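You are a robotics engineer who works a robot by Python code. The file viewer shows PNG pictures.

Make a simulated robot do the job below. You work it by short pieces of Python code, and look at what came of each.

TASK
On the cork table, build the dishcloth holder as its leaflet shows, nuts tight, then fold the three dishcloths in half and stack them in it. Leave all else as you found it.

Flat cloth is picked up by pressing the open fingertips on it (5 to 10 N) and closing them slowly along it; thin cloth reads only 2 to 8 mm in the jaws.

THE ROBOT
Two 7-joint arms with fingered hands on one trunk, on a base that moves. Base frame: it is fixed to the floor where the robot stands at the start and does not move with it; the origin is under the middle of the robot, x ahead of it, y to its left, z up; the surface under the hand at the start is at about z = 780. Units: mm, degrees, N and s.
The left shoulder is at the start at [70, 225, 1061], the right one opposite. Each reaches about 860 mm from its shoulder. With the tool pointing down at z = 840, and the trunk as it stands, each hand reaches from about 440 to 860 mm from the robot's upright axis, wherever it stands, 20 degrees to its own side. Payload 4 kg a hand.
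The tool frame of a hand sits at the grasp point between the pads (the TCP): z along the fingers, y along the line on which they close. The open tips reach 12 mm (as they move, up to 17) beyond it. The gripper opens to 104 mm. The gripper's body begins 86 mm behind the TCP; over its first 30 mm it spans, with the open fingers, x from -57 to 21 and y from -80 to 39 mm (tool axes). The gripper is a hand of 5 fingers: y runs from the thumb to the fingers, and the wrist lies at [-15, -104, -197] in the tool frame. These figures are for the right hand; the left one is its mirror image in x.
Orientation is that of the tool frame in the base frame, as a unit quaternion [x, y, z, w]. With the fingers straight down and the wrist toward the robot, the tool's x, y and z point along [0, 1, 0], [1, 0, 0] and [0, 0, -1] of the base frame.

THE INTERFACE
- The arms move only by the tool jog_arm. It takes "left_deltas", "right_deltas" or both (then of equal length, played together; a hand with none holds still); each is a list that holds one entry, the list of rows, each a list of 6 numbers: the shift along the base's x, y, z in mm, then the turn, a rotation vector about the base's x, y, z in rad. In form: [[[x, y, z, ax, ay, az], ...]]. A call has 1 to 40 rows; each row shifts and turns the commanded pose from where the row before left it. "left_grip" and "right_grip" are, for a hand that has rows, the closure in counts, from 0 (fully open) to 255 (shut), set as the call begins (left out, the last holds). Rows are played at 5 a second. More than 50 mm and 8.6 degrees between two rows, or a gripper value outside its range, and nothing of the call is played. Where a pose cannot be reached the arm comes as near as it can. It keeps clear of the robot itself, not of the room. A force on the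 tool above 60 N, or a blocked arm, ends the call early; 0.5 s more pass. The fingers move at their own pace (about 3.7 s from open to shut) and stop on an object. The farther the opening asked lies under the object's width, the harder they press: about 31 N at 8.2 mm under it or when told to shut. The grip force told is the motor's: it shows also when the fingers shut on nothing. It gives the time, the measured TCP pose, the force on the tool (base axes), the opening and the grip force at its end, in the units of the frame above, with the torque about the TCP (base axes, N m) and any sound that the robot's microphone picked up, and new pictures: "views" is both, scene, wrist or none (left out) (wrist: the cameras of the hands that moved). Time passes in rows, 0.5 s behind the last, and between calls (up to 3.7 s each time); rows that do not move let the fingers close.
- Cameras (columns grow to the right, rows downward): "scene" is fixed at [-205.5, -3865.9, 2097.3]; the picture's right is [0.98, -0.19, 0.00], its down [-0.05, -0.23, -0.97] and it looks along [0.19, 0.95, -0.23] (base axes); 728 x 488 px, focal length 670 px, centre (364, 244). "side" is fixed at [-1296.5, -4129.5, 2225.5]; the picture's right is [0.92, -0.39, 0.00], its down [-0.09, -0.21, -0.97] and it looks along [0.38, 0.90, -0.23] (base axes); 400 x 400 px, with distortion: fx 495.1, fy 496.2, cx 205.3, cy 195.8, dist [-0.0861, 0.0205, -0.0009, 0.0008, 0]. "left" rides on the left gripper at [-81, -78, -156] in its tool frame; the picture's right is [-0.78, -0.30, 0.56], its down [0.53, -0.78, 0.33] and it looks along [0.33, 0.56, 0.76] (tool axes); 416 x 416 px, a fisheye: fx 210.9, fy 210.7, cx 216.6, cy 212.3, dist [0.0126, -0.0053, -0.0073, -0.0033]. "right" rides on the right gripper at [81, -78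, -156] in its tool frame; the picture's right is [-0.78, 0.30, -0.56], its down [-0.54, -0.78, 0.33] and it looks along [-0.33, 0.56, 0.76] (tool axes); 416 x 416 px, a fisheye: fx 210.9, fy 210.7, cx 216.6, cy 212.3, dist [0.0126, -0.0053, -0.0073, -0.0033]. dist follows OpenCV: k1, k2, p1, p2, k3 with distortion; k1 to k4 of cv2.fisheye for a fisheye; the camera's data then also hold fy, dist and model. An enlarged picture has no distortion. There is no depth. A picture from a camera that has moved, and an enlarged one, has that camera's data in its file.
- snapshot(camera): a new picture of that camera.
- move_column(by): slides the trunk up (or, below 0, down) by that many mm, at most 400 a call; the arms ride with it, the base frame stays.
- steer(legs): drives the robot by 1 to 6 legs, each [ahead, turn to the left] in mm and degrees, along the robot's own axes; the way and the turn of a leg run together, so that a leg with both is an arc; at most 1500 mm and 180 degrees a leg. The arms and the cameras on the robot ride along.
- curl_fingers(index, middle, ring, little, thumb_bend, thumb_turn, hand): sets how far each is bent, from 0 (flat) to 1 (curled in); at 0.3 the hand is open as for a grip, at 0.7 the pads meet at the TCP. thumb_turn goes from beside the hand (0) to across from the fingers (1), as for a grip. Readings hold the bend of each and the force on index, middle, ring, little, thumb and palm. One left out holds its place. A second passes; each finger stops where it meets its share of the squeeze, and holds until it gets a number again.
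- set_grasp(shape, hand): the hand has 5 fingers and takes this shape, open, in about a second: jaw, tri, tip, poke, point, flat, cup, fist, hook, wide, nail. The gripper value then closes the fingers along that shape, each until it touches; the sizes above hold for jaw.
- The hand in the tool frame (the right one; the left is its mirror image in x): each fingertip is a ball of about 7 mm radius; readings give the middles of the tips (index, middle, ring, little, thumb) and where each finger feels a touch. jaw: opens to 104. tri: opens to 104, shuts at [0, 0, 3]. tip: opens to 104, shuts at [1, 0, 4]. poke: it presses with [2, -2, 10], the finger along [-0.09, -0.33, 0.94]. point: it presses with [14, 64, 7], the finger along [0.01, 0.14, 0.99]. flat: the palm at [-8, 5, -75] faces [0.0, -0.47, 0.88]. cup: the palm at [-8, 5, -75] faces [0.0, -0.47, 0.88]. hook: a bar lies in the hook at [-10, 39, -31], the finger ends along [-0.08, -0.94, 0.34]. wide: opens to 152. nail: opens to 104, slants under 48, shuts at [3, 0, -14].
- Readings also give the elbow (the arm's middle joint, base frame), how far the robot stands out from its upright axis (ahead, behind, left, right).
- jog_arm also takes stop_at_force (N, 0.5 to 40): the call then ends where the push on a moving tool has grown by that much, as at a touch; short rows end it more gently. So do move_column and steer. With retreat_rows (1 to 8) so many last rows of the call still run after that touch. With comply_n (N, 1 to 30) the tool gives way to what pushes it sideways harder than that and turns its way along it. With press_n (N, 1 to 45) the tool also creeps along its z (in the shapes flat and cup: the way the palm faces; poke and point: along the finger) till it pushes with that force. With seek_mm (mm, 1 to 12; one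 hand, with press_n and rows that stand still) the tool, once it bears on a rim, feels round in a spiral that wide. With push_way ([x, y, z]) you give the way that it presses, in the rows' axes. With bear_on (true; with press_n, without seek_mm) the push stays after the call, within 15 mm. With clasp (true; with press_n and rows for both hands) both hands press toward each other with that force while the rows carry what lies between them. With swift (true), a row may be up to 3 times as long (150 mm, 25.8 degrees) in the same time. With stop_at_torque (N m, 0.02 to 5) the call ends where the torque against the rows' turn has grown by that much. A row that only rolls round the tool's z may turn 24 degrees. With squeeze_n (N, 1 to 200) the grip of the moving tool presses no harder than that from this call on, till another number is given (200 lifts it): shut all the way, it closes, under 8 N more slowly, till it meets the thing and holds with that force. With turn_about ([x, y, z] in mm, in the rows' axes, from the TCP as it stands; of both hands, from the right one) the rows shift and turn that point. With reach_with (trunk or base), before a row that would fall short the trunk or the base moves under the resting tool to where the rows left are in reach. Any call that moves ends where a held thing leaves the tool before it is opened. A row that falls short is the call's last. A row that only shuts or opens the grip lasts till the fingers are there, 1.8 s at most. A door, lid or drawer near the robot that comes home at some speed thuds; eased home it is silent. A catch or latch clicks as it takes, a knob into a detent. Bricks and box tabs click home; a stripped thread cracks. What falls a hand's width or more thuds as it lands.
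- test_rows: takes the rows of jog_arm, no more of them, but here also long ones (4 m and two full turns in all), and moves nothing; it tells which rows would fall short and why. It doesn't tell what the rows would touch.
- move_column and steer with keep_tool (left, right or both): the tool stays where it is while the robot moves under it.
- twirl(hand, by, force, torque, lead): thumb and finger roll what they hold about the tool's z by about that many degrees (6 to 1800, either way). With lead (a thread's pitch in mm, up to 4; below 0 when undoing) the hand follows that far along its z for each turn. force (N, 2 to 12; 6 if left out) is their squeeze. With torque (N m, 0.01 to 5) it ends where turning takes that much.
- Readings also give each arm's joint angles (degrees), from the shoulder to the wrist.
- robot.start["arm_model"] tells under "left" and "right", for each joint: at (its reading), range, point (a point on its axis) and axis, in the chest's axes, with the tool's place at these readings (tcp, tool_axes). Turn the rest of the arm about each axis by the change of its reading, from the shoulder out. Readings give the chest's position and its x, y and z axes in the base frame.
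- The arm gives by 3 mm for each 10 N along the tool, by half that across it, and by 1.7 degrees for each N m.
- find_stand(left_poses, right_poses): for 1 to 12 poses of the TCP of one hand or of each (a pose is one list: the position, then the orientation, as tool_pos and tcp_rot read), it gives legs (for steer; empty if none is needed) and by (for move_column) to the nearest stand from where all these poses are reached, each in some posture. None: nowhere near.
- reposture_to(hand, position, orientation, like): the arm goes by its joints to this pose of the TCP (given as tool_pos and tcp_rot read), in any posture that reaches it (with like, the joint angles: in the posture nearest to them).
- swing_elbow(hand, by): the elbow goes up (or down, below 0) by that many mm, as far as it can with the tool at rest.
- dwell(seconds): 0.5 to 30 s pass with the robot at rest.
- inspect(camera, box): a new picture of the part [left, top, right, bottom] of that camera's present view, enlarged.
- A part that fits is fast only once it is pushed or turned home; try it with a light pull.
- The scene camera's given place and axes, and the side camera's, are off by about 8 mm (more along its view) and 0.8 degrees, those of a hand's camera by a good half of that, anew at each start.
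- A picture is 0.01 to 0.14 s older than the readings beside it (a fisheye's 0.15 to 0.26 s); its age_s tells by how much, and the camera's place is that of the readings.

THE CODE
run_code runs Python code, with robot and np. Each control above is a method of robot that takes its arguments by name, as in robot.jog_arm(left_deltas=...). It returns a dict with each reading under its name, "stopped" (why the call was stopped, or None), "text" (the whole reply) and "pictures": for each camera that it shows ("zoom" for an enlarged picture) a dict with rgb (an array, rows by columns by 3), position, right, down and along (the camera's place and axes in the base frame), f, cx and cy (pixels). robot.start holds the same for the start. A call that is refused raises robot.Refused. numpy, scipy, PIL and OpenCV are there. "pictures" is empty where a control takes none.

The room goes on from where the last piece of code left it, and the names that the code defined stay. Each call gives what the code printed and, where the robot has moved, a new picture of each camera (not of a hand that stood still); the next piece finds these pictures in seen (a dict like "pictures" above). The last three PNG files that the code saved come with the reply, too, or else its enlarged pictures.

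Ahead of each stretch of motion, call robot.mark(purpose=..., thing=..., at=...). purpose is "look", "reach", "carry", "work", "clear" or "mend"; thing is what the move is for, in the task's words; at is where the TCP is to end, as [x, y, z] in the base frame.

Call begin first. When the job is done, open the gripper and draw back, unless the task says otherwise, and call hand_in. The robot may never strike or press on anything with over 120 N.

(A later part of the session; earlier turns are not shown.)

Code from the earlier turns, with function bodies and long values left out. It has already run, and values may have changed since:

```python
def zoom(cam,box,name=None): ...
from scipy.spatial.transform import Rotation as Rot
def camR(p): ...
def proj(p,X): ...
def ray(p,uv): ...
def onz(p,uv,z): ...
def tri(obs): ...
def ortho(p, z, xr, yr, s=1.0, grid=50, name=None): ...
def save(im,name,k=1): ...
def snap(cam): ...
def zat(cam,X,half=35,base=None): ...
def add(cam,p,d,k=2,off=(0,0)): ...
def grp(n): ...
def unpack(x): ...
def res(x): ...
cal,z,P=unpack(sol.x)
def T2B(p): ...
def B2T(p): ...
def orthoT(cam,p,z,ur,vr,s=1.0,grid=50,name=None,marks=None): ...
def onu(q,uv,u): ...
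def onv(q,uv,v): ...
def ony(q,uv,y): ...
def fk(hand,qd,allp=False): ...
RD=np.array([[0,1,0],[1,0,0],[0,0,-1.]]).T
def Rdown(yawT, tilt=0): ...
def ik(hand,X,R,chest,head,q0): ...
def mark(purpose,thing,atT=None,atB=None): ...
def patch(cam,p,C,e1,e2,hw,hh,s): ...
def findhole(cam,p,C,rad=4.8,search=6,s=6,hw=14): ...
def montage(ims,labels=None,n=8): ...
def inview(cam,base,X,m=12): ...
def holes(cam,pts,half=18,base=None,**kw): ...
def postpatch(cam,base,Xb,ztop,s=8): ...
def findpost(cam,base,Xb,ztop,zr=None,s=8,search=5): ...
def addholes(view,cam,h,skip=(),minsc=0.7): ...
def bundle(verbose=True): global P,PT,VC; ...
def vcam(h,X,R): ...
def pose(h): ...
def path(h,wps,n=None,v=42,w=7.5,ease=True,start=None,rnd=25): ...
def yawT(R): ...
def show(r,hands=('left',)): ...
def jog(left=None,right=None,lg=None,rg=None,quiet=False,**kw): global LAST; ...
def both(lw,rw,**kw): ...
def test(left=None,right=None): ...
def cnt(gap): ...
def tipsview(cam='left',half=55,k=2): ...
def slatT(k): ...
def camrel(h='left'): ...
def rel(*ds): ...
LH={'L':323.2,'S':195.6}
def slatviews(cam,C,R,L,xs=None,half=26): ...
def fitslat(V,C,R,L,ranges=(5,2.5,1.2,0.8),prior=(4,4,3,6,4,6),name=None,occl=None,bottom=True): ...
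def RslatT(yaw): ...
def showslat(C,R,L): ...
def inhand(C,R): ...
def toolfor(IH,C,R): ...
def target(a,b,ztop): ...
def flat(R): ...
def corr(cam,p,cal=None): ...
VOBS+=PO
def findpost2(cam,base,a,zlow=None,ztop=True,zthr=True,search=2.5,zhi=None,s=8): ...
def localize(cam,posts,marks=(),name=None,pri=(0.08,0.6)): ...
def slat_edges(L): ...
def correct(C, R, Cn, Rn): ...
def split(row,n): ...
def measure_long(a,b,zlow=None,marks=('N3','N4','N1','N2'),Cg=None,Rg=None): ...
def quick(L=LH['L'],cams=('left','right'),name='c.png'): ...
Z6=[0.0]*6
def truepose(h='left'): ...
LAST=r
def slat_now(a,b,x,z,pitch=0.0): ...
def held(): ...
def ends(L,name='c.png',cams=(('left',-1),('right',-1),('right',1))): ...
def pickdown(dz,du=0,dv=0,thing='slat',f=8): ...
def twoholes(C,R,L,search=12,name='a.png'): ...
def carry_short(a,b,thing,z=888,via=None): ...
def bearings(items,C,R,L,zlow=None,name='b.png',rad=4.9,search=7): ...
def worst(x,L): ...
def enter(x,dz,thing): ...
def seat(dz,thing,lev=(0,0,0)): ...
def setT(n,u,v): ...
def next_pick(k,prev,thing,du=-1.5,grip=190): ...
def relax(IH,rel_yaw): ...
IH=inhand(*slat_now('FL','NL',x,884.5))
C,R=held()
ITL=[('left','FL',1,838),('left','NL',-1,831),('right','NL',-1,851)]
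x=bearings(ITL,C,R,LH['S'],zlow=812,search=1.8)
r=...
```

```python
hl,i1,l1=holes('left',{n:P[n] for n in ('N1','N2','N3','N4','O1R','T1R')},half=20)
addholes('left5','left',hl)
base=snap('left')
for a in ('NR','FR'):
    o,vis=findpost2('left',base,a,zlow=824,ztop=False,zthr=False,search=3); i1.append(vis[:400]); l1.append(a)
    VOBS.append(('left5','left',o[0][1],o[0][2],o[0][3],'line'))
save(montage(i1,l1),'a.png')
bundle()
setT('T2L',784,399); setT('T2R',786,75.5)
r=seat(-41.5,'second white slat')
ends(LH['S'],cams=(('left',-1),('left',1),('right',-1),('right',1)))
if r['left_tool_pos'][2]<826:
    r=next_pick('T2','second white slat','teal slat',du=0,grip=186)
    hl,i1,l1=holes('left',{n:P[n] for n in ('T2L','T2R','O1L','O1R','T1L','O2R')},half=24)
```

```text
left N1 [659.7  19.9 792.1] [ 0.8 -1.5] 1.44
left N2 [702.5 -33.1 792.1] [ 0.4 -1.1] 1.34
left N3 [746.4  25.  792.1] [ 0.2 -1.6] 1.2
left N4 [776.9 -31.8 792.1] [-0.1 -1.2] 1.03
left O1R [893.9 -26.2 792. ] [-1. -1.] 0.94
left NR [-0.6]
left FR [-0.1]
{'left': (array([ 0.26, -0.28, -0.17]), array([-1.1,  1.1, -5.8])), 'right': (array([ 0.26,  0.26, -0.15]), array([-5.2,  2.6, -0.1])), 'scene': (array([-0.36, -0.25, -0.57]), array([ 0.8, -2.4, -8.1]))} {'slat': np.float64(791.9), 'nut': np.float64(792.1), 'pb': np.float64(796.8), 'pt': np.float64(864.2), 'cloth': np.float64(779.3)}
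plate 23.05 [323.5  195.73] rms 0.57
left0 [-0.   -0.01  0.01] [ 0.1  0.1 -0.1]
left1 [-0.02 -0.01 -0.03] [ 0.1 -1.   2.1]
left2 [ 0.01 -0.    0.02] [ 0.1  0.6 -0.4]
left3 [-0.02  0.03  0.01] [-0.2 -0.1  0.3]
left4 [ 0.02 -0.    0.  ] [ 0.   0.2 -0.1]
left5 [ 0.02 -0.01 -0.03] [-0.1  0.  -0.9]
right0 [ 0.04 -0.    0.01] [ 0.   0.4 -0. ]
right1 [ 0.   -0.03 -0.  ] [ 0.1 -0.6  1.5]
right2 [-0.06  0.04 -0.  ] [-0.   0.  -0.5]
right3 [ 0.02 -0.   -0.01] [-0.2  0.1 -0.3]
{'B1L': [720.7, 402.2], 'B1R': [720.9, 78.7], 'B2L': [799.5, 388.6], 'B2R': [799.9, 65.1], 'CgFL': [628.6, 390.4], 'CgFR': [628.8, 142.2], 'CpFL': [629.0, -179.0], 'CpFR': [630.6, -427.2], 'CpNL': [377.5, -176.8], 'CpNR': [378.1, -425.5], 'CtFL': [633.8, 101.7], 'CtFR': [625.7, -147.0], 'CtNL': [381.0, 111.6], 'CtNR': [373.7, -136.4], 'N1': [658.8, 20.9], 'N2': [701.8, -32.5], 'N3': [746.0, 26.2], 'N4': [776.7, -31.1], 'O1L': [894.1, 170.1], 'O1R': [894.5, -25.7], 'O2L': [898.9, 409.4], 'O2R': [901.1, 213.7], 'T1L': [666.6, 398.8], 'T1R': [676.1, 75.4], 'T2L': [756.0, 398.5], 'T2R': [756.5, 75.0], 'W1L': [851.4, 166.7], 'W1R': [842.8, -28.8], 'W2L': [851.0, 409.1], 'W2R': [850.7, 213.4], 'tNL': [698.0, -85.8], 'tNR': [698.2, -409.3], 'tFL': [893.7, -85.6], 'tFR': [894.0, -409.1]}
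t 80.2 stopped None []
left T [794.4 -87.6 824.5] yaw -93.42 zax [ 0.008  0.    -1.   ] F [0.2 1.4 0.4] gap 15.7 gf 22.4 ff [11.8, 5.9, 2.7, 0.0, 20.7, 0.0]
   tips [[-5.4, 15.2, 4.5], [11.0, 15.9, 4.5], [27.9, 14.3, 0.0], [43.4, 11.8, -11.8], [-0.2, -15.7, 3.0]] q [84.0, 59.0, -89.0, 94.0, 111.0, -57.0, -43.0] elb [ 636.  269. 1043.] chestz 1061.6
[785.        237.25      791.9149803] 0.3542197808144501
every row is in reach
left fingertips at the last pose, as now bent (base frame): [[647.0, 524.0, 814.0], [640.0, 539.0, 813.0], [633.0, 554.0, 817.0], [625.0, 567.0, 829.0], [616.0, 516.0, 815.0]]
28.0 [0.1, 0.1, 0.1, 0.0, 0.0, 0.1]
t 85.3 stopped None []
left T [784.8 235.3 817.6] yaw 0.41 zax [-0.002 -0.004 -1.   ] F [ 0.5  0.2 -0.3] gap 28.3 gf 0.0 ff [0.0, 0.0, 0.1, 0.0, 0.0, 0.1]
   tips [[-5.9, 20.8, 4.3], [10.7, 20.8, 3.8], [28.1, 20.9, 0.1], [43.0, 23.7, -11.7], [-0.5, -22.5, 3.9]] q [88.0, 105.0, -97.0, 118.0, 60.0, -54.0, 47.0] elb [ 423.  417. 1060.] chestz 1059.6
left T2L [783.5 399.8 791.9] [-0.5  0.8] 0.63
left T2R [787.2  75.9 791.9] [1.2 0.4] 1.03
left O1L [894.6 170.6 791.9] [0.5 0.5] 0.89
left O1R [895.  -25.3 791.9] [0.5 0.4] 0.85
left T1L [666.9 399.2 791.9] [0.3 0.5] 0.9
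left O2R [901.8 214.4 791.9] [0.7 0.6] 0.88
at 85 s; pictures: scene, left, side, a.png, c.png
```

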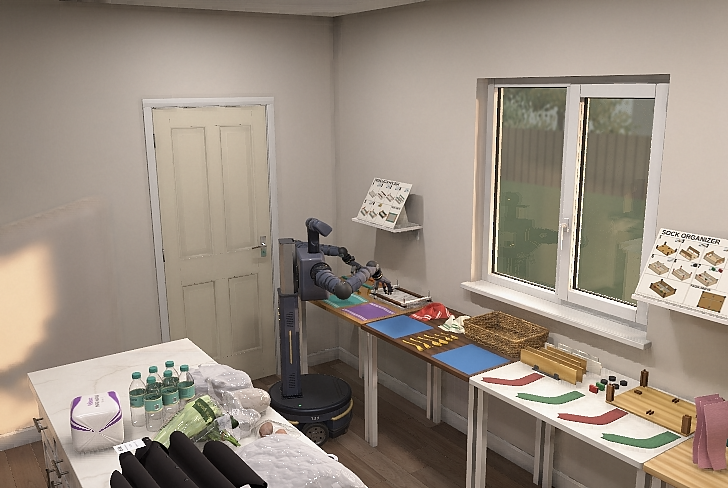

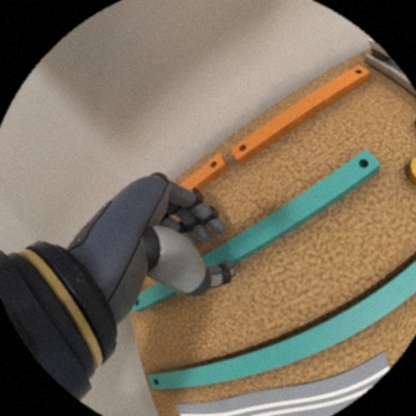

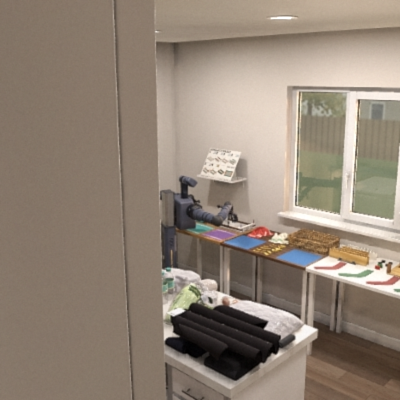

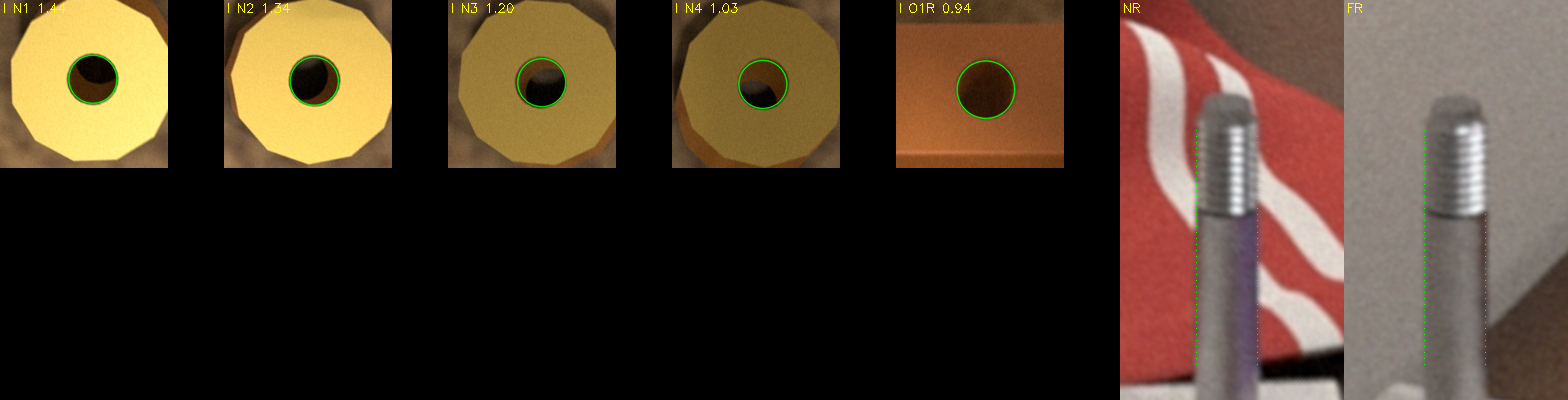

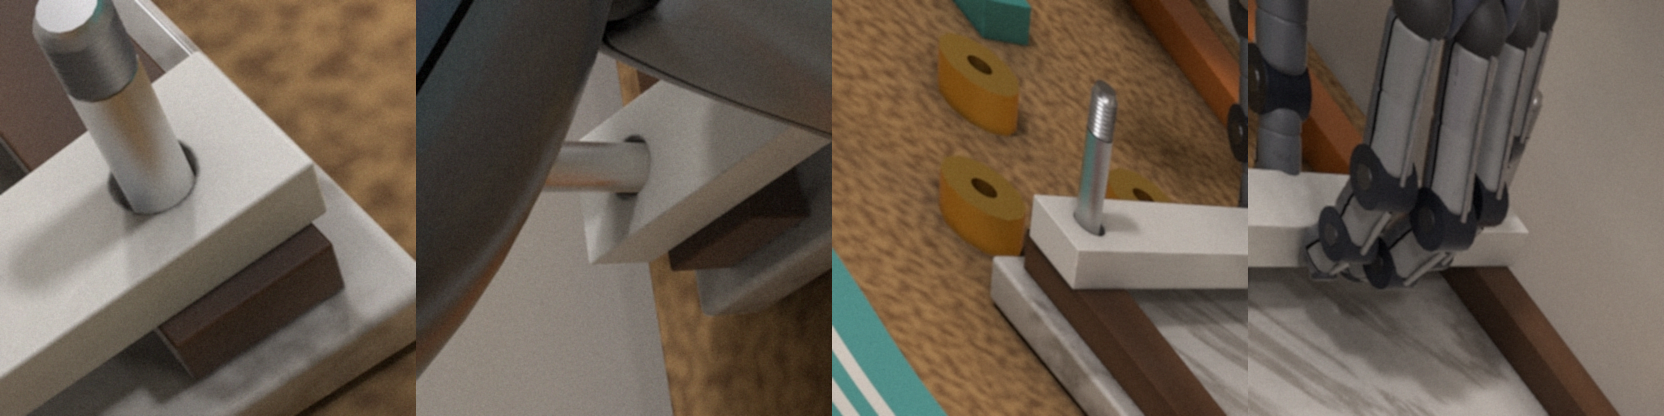

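```python
def carry_long(a,b,thing,z=888):
    X0,_=pose('left'); Xt,Rt=toolfor(IH,*target(a,b,z)); XT=B2T(X0); TT=B2T(Xt)
    rows=path('left',[(X0+[0,0,60],None),(T2B((XT[0]+0.25*(TT[0]-XT[0]),135,908)),Rt),(Xt+T2B([0,50,18]),Rt),(Xt,Rt)],v=38)
    t=test(rows)
    if t['text'].startswith('every row'):
        mark('carry',thing,atB=Xt); return jog(rows)
def longhole(C,R,L):
    # slat on the table: the near hole, and the middle between the pads
    H=C-R[:,0]*L/2; base=snap('left'); p=zat('left',H,32,corr('left',base))
    uv,X,sc,vis=findhole('left',p,H,4.9,search=14,hw=22,s=5); print('hole',B2T(X).round(1),round(sc,2))
    x=C-X; x[2]=0; x/=np.linalg.norm(x); return X+x*L/2,np.array([x,np.cross([0,0,1.],x),[0,0,1.]]).T
r=pickdown(-24.9,0.3,-0.5,'teal slat')
if r['stopped'] is None and max(r['left_finger forces'])<3:
    r=jog([Z6],lg=255,squeeze_n=22); print(r.get('left_touch'))
    X,Rt=pose('left'); C=X+Rt@[3,0,0.3]; C[2]=791.9; R=RslatT(yawT(Rt)+3.5)
    C,R=longhole(C,R,LH['L']); showslat(C,R,LH['L']); IH=inhand(C,R); print(IH[0],yawT(Rt))
    IH=relax(IH,3.5)
    r=carry_long('FL','FR','teal slat',z=887)
    C,R=held(); showslat(C,R,LH['L'])
    ITF=[('left','FR',-1,842),('right','FR',-1,858),('right','FL',1,858)]
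    x=bearings(ITF,C,R,LH['L'],zlow=818,search=3)
```

```text
t 86.8 stopped None []
left T [785.  234.2 792.3] yaw 0.26 zax [-0.002 -0.004 -1.   ] F [-0.4  1.5  0.4] gap 28.3 gf 0.1 ff [0.0, 0.0, 0.1, 0.0, 0.1, 0.0]
   tips [[-5.9, 20.8, 4.3], [10.7, 20.8, 3.8], [28.1, 20.9, 0.1], [43.0, 23.7, -11.7], [-0.5, -22.5, 3.9]] q [86.0, 104.0, -100.0, 118.0, 56.0, -50.0, 51.0] elb [ 428.  416. 1060.] chestz 1059.6
None
t 88.3 stopped None []
left T [785.3 234.1 792.2] yaw 0.26 zax [-0.002 -0.004 -1.   ] F [-0.5  1.7  0.3] gap 16.8 gf 21.9 ff [11.4, 5.7, 2.4, 0.0, 19.5, 0.1]
   tips [[-4.9, 16.1, 5.2], [11.0, 15.1, 3.4], [26.9, 14.4, 0.6], [42.1, 12.9, -12.2], [-1.2, -14.9, 2.3]] q [86.0, 104.0, -100.0, 117.0, 56.0, -50.0, 51.0] elb [ 428.  416. 1060.] chestz 1059.6
[[-6.0, 12.6, 3.7], [11.4, 11.9, 4.3], [27.1, 8.8, 0.5], None, [-1.3, -10.0, 3.1]]
hole [798.4  74.7 791.9] 0.99
holes +x [772.4 396.9 791.9]  -x [798.4  74.7 791.9] yaw 4.61 pitch 0.0 roll 0.0
[1.7235684  0.0971811  0.29311318] 0.25534675151985486
every row is in reach
left fingertips at the last pose, as now bent (base frame): [[937.0, 121.0, 883.0], [931.0, 136.0, 883.0], [924.0, 150.0, 887.0], [918.0, 164.0, 899.0], [907.0, 114.0, 885.0]]
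t 92.4 stopped None []
left T [ 894.  -249.   887.2] yaw -3.21 zax [ 0.001 -0.002 -1.   ] F [ 0.2  0.9 -1. ] gap 15.7 gf 22.0 ff [10.7, 6.3, 3.4, 0.0, 20.4, 0.1]
   tips [[-5.8, 17.0, 3.5], [11.0, 15.1, 3.4], [27.8, 15.4, 0.1], [42.1, 12.9, -12.2], [0.5, -15.4, 2.5]] q [93.0, 22.0, -91.0, 72.0, 57.0, -79.0, 74.0] elb [ 686.   64. 1078.] chestz 1061.9
holes +x [893.3 -85.7 886.6]  -x [ 895.  -408.9  887.2] yaw 0.29 pitch -0.1 roll -0.06
left FR [1.05]
    left FR n [0.7  0.71] off 2.95 score 0.89
right FR [-0.45]
    right FR n [-0.02  1.  ] off 1.87 score 0.7
right FL [-0.1]
    right FL n [-0.54  0.84] off 2.88 score 0.71
z [('left', 'FR', 885.4), ('right', 'FR', 884.1), ('right', 'FL', 889.7)]
slat is off by du,dv,dyaw [-0.07  1.89  0.83] res [-0.  0. -0.]
at 92 s; pictures: scene, left, side, b.png
```

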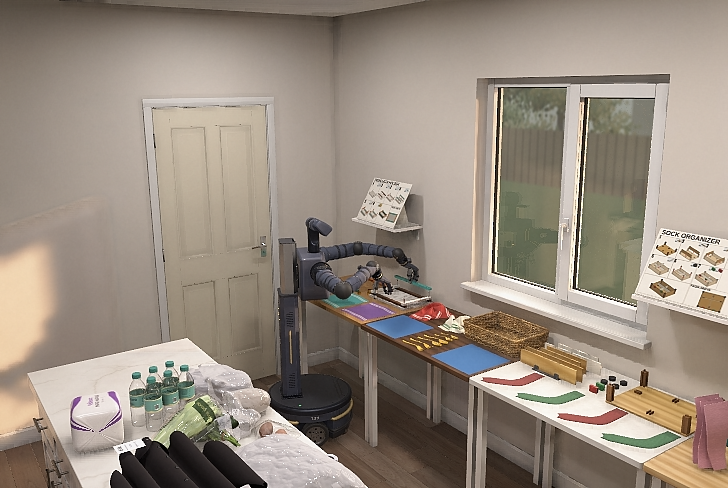

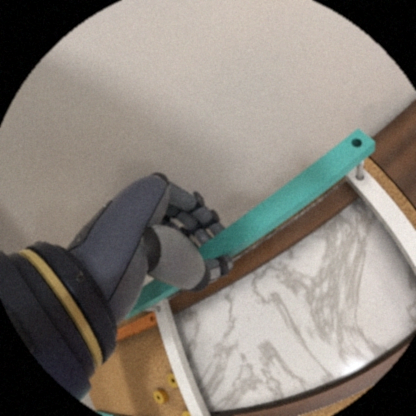

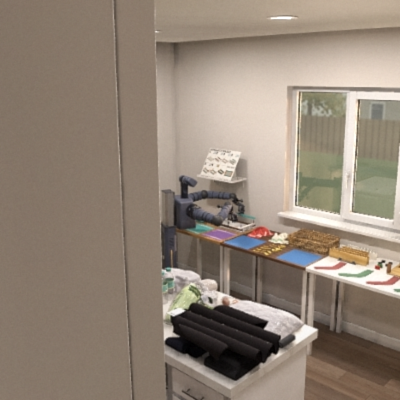

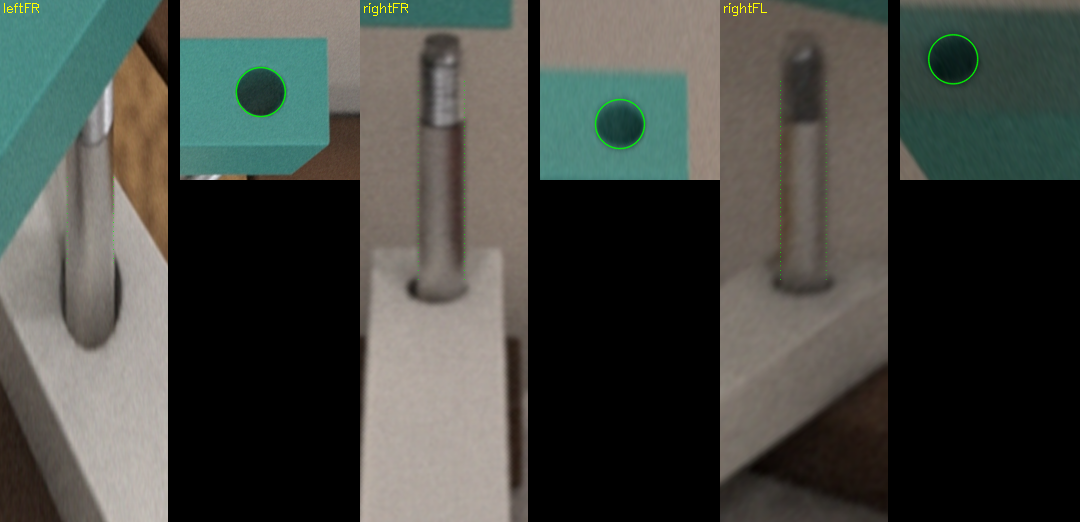

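```python
def align(a,b,x,z,pitch,IT,L,thing,zlow,dz=-3,search=2.5,enterz=-18):
    global IH
    IH=inhand(*slat_now(a,b,x,z,pitch)); X,_=pose('left')
    mark('carry',thing,atB=X+T2B([-x[0],-x[1],dz]))
    jog(split(np.r_[T2B([-x[0],-x[1],dz]),0,0,np.radians(-x[2]-0.12*np.sign(x[2]))],2))
    C,R=held(); x=bearings(IT,C,R,L,zlow=zlow,search=search); print('worst',worst(x,L))
    if worst(x,L)<1.35:
        enter(x*0.8,enterz,thing); ends(L,cams=(('left',-1),('right',-1),('right',1)) if L>250 else (('left',-1),('left',1),('right',-1),('right',1)))
    return x
x=align('FL','FR',x,887,0.95,ITF,LH['L'],'teal slat',818,dz=-3,enterz=-19)
```

```text
t 93.2 stopped None []
left T [ 894.2 -252.1  884.3] yaw -4.04 zax [-0.001 -0.003 -1.   ] F [0.6 0.2 0.1] gap 15.7 gf 22.1 ff [10.7, 6.4, 3.2, 0.0, 20.4, 0.0]
   tips [[-5.8, 17.0, 3.5], [11.0, 15.1, 3.4], [27.8, 15.4, 0.1], [42.1, 12.9, -12.2], [0.5, -15.4, 2.5]] q [93.0, 21.0, -91.0, 72.0, 57.0, -79.0, 73.0] elb [ 685.   63. 1076.] chestz 1061.9
left FR [1.9]
    left FR n [0.7  0.72] off 0.12 score 0.89
right FR [0.1]
    right FR n [-0.02  1.  ] off 0.12 score 0.71
right FL [0.45]
    right FL n [-0.54  0.84] off 0.2 score 0.7
z [('left', 'FR', 883.5), ('right', 'FR', 882.3), ('right', 'FL', 887.1)]
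slat is off by du,dv,dyaw [-0.07  0.12  0.04] res [-0. -0. -0.]
worst 0.22478088157444898
t 94.7 stopped None []
left T [ 894.8 -251.4  865.3] yaw -3.88 zax [-0.001 -0.003 -1.   ] F [-0.5  1.4  0.6] gap 15.7 gf 21.9 ff [10.8, 6.4, 2.9, 0.0, 20.3, 0.1]
   tips [[-5.8, 17.0, 3.5], [11.0, 15.1, 3.4], [27.4, 15.4, 0.8], [42.1, 12.9, -12.2], [0.5, -15.4, 2.5]] q [91.0, 21.0, -91.0, 72.0, 56.0, -77.0, 74.0] elb [ 685.   63. 1066.] chestz 1061.9
at 95 s; pictures: scene, left, side, b.png, c.png
```

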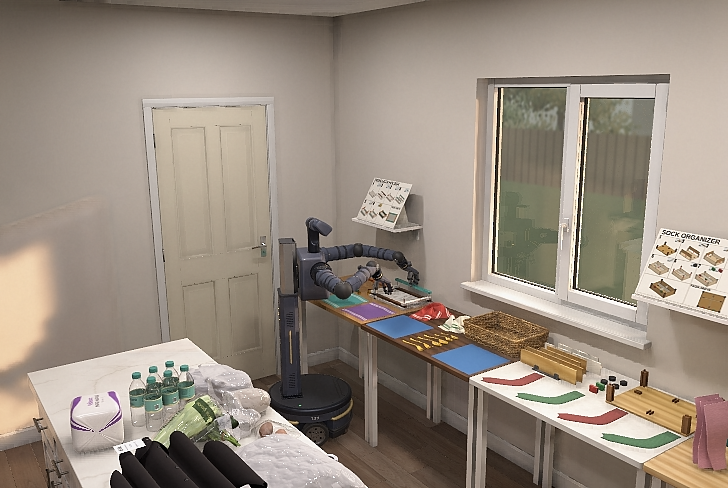

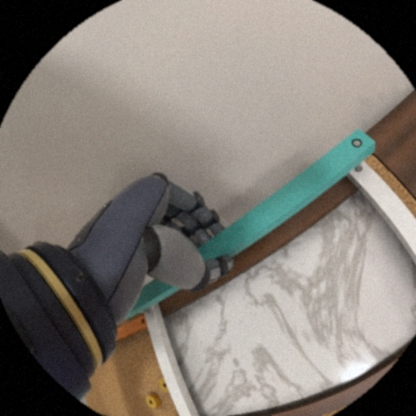

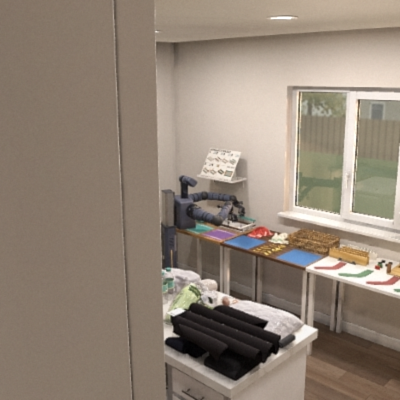

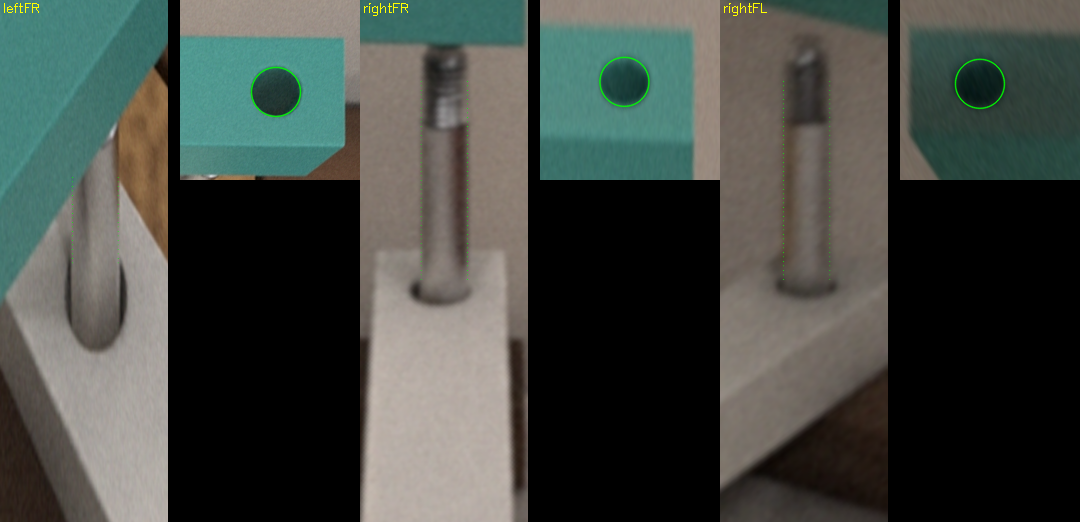

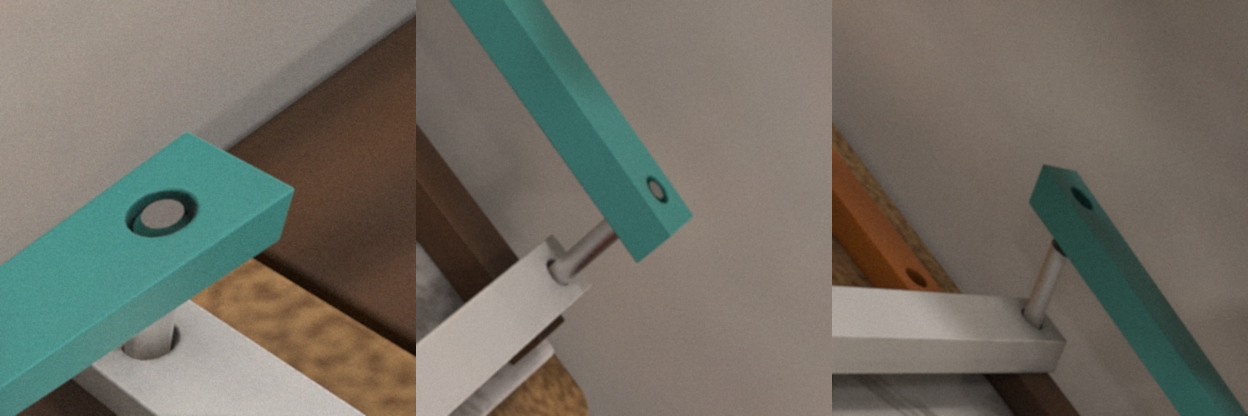

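```python
r=seat(-29.5,'teal slat',lev=(-0.8,0,0))
ends(LH['L'])
if r['left_tool_pos'][2]<838.5:
    r=next_pick('T1','teal slat','second teal slat',du=0,grip=186)
    hl,i1,l1=holes('left',{n:P[n] for n in ('T1L','T1R','N1','N3','O1L','O2R')},half=24)
```

```text
t 96.3 stopped stopped in row 6 (left hand): the force on the tool changed by as much as was asked; the commanded pose now lies on the row's line, as far along as the tool got []
left T [ 894.2 -251.9  852.1] yaw -4.29 zax [ 0.003 -0.01  -1.   ] F [0.8 0.9 1.2] gap 16.0 gf 21.9 ff [11.2, 7.1, 3.1, 0.1, 20.8, 0.0]
   tips [[-5.8, 17.0, 3.5], [10.9, 15.3, 2.7], [27.4, 15.4, 0.8], [42.1, 12.9, -12.2], [0.5, -15.4, 2.5]] q [90.0, 22.0, -93.0, 72.0, 55.0, -75.0, 75.0] elb [ 686.   65. 1062.] chestz 1061.7
at 96 s; pictures: scene, left, side, c.png
```

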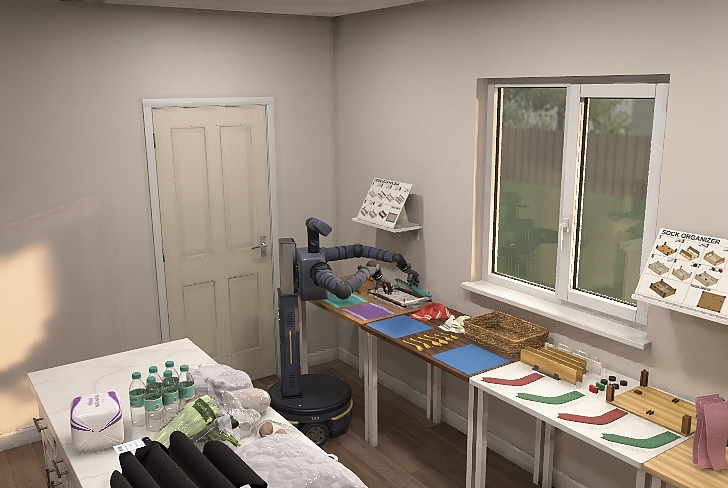

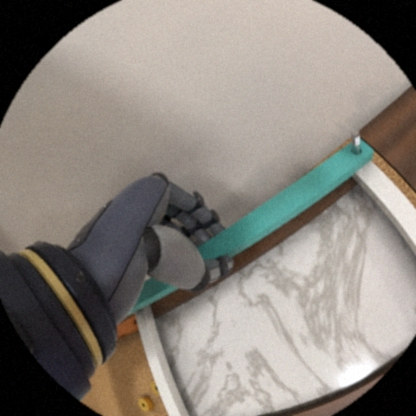

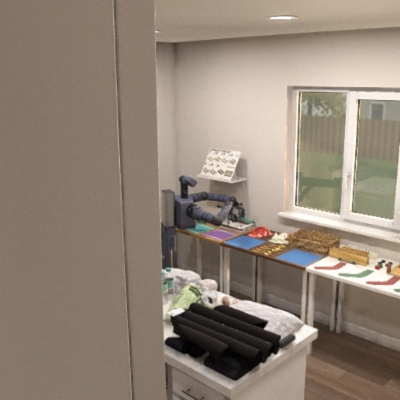

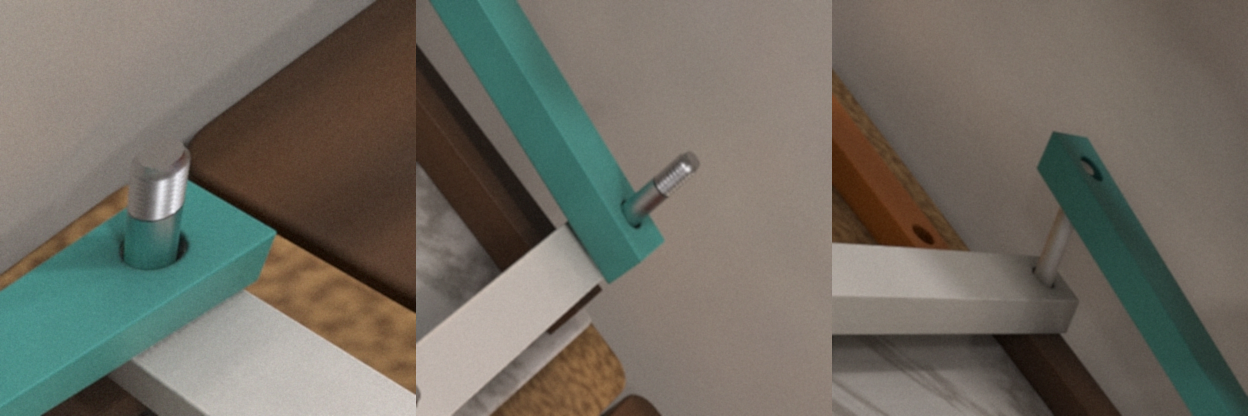

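```python
C,R=slat_now('FL','FR',[0,0,0],851.5,4.8)
V=slatviews('left',C,R,LH['L'],xs=[-161,-90,90,140])+slatviews('right',C,R,LH['L'],xs=[-155,155],half=14)
C,R=fitslat(V,C,R,LH['L'],ranges=(4,3,2,1.2),name='c.png'); showslat(C,R,LH['L'])
print(LAST.get('left_touch'),LAST['left_ft_torque'])
save(zat('right',P['tFL']-[0,0,8],8)['rgb'],'a.png',2)
save(zat('scene',P['tFL']-[0,0,8],8)['rgb'],'b.png')
```

```text
fit n 325 med 0.54 x [-0.83 -0.04  1.3  -0.06 -0.09 -0.19]
holes +x [894.3 -87.3 866.5]  -x [ 893.5 -409.3  839. ] yaw -0.15 pitch 4.89 roll -0.05
[[-5.9, 12.0, 3.4], [10.0, 11.2, 2.5], [27.6, 9.6, -0.4], None, [0.5, -10.9, 2.5]] [-0.09, -0.13, -0.12]
at 96 s; pictures: c.png, a.png, b.png
```

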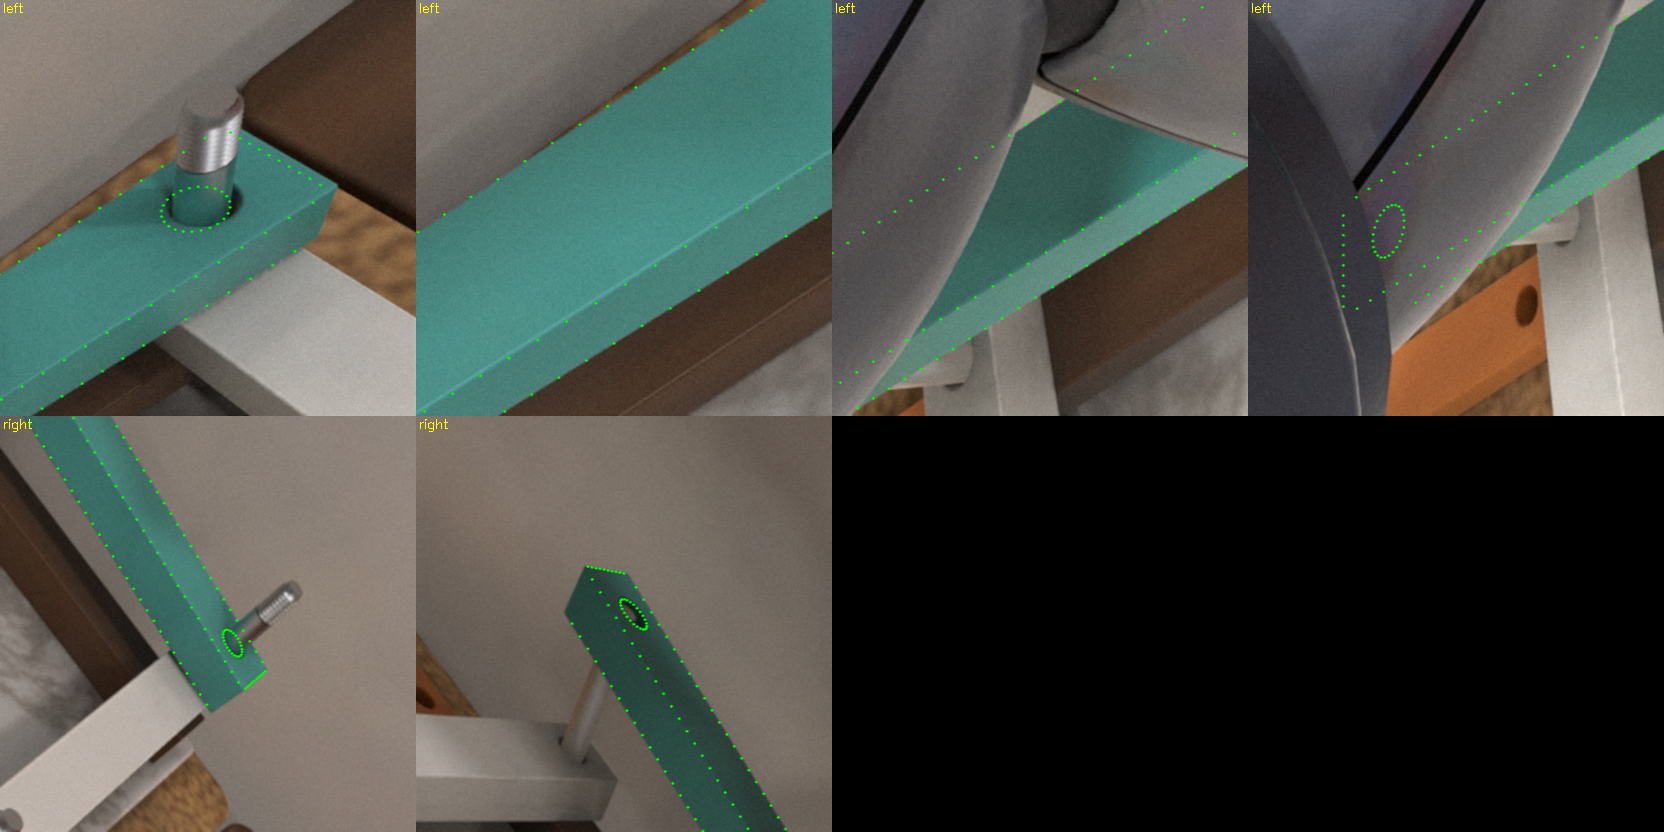

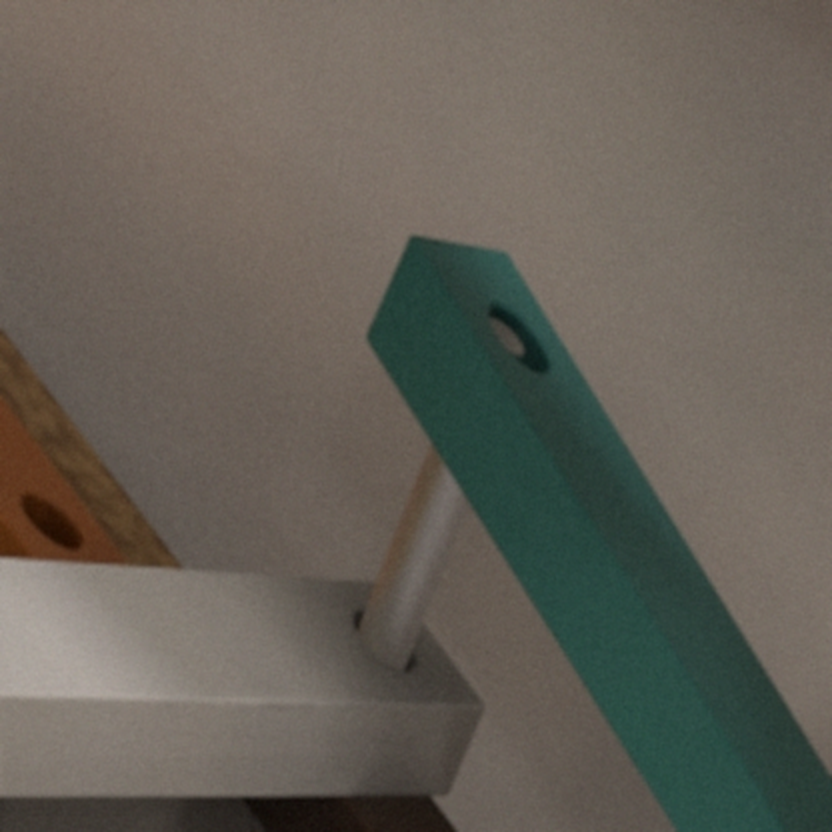

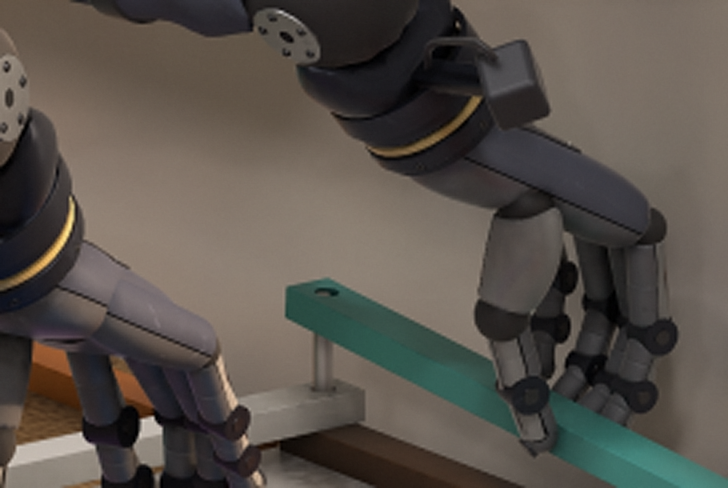

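```python
IH=inhand(C,R)
mark('mend','teal slat',(894,-251,859))
r=jog(rel((0,0.3,2.8,-1.0,0,0),(0,0.3,2.4,-1.2,0,0.1),(0,0.2,1.2,-1.2,0,0.1),(0,0,0.6,-1.2,0,0)),stop_at_force=8)
C,R=held()
V=slatviews('left',C,R,LH['L'],xs=[-161,-90,90,140])+slatviews('right',C,R,LH['L'],xs=[-155,155],half=14)
C,R=fitslat(V,C,R,LH['L'],ranges=(5,4,3,2,1.2),name='c.png'); showslat(C,R,LH['L'])
```

```text
t 97.5 stopped None []
left T [ 894.4 -250.4  857.7] yaw -3.98 zax [ 0.003 -0.089 -0.996] F [ 0.4 -0.1 -0.8] gap 16.0 gf 21.7 ff [11.0, 6.7, 2.6, 0.0, 20.7, 0.0]
   tips [[-5.8, 17.0, 3.5], [10.9, 15.3, 2.7], [27.4, 15.4, 0.8], [42.1, 12.9, -12.2], [0.5, -15.4, 2.5]] q [90.0, 25.0, -91.0, 76.0, 55.0, -73.0, 78.0] elb [ 687.   82. 1059.] chestz 1061.8
fit n 329 med 0.71 x [ 0.02 -0.6  -1.5  -0.26  0.58  0.25]
holes +x [893.5 -85.1 855.8]  -x [ 895.6 -408.3  857.3] yaw 0.37 pitch -0.28 roll -0.28
at 97 s; pictures: scene, left, side, c.png
```

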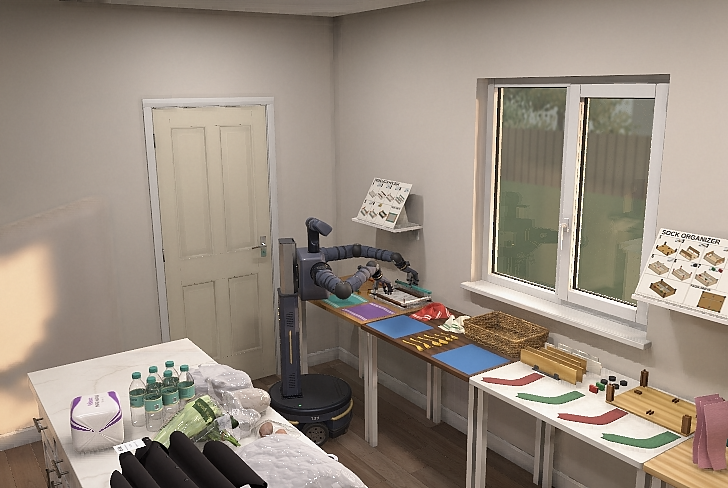

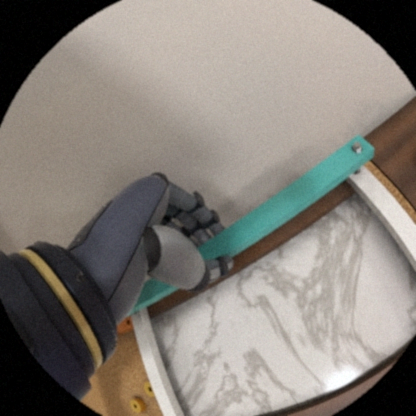

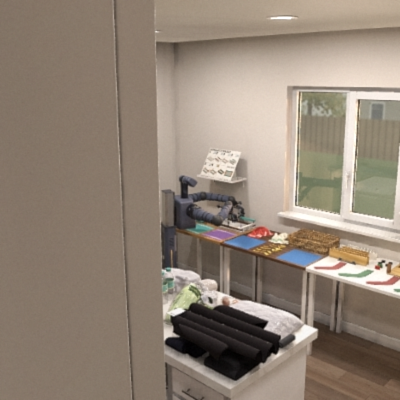

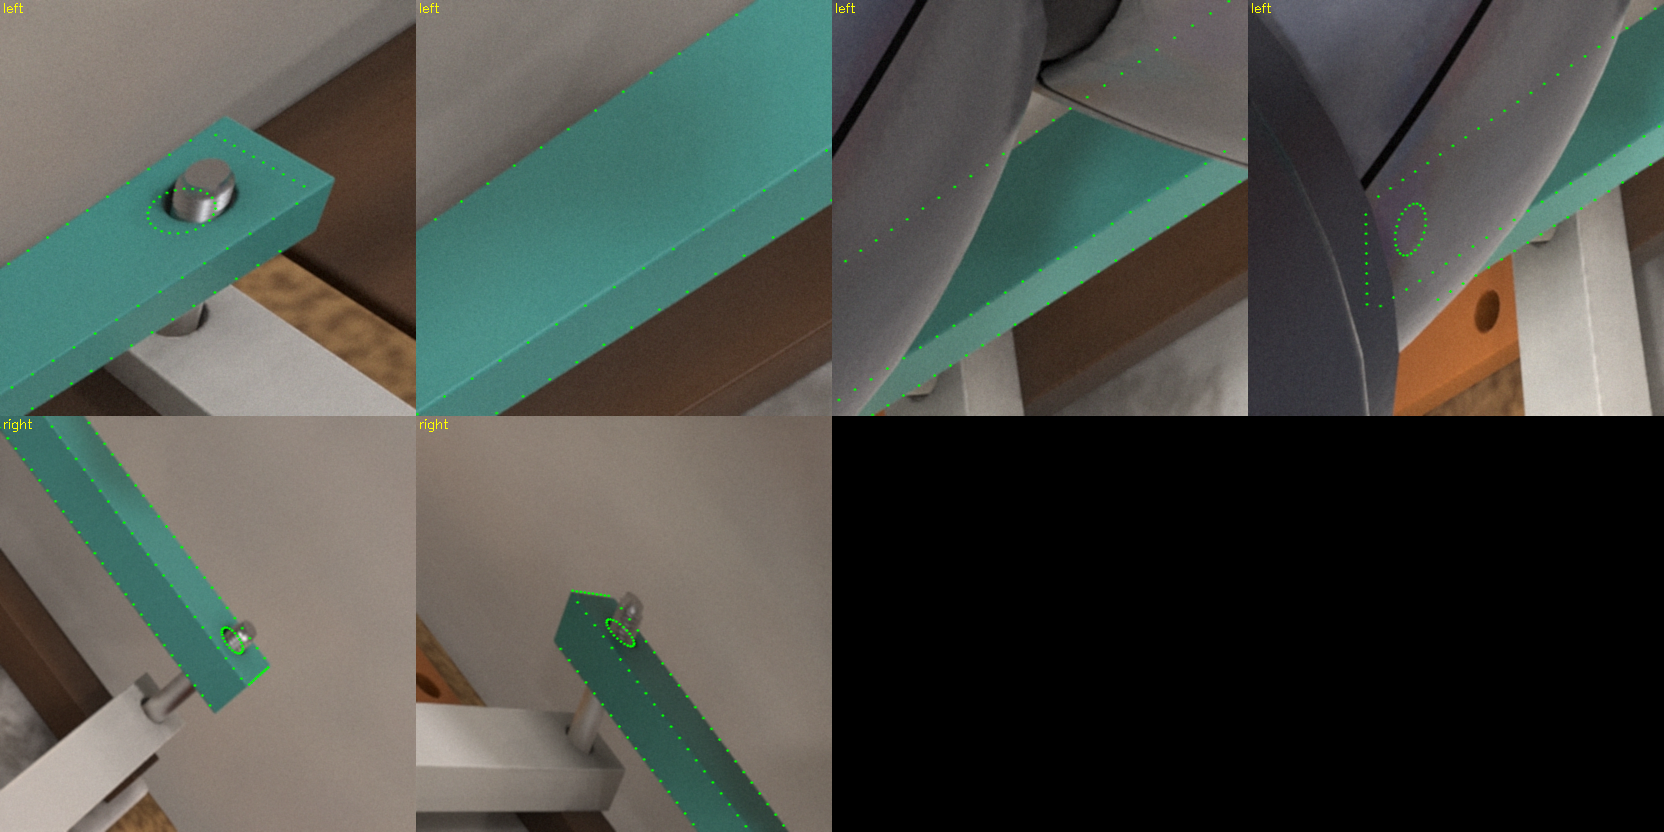

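```python
IH=inhand(C,R)
r=seat(-21,'teal slat')
ends(LH['L'])
if r['left_tool_pos'][2]<839:
    r=next_pick('T1','teal slat','second teal slat',du=0,grip=186)
    hl,i1,l1=holes('left',{n:P[n] for n in ('T1L','T1R','N1','N3','O1L','O2R')},half=24)
```

```text
t 99.3 stopped None []
left T [ 894.2 -251.   837.9] yaw -3.99 zax [ 0.001 -0.093 -0.996] F [-0.4  0.5  2.8] gap 16.0 gf 22.1 ff [11.1, 6.1, 3.8, 0.1, 20.9, 0.1]
   tips [[-5.8, 17.0, 3.5], [12.8, 15.2, 3.1], [26.9, 14.1, 1.0], [42.1, 12.9, -12.2], [0.5, -15.4, 2.5]] q [88.0, 24.0, -91.0, 75.0, 53.0, -72.0, 78.0] elb [ 686.   81. 1048.] chestz 1061.8
[671.35255246 237.0780621  791.9149803 ] 1.6803907898918091
every row is in reach
left fingertips at the last pose, as now bent (base frame): [[543.0, 480.0, 813.0], [535.0, 495.0, 814.0], [527.0, 510.0, 817.0], [520.0, 522.0, 829.0], [512.0, 473.0, 814.0]]
27.7 [0.0, 0.1, 0.1, 0.0, 0.1, 0.0]
t 104.0 stopped None []
left T [671.2 234.8 816.8] yaw 1.5 zax [ 0.003 -0.001 -1.   ] F [1.4 0.6 0.8] gap 28.6 gf 0.1 ff [0.0, 0.0, 0.0, 0.0, 0.0, 0.1]
   tips [[-6.5, 21.0, 4.2], [11.1, 21.1, 4.0], [28.2, 22.6, 0.1], [42.7, 23.6, -12.6], [0.1, -22.3, 3.2]] q [94.0, 124.0, -104.0, 138.0, 53.0, -57.0, 49.0] elb [ 311.  420. 1048.] chestz 1064.4
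left T1L [666.8 397.6 791.9] [ 0.2 -1.2] 0.65
left T1R [676.7  75.1 791.9] [ 0.6 -0.3] 1.02
left N3 [746.4  26.2 792.1] [0.4 0. ] 0.99
left O1L [893.8 169.8 791.9] [-0.3 -0.2] 0.83
left O2R [901.1 213.5 791.9] [ 0.  -0.2] 0.82
at 104 s; pictures: scene, left, side, c.png
```

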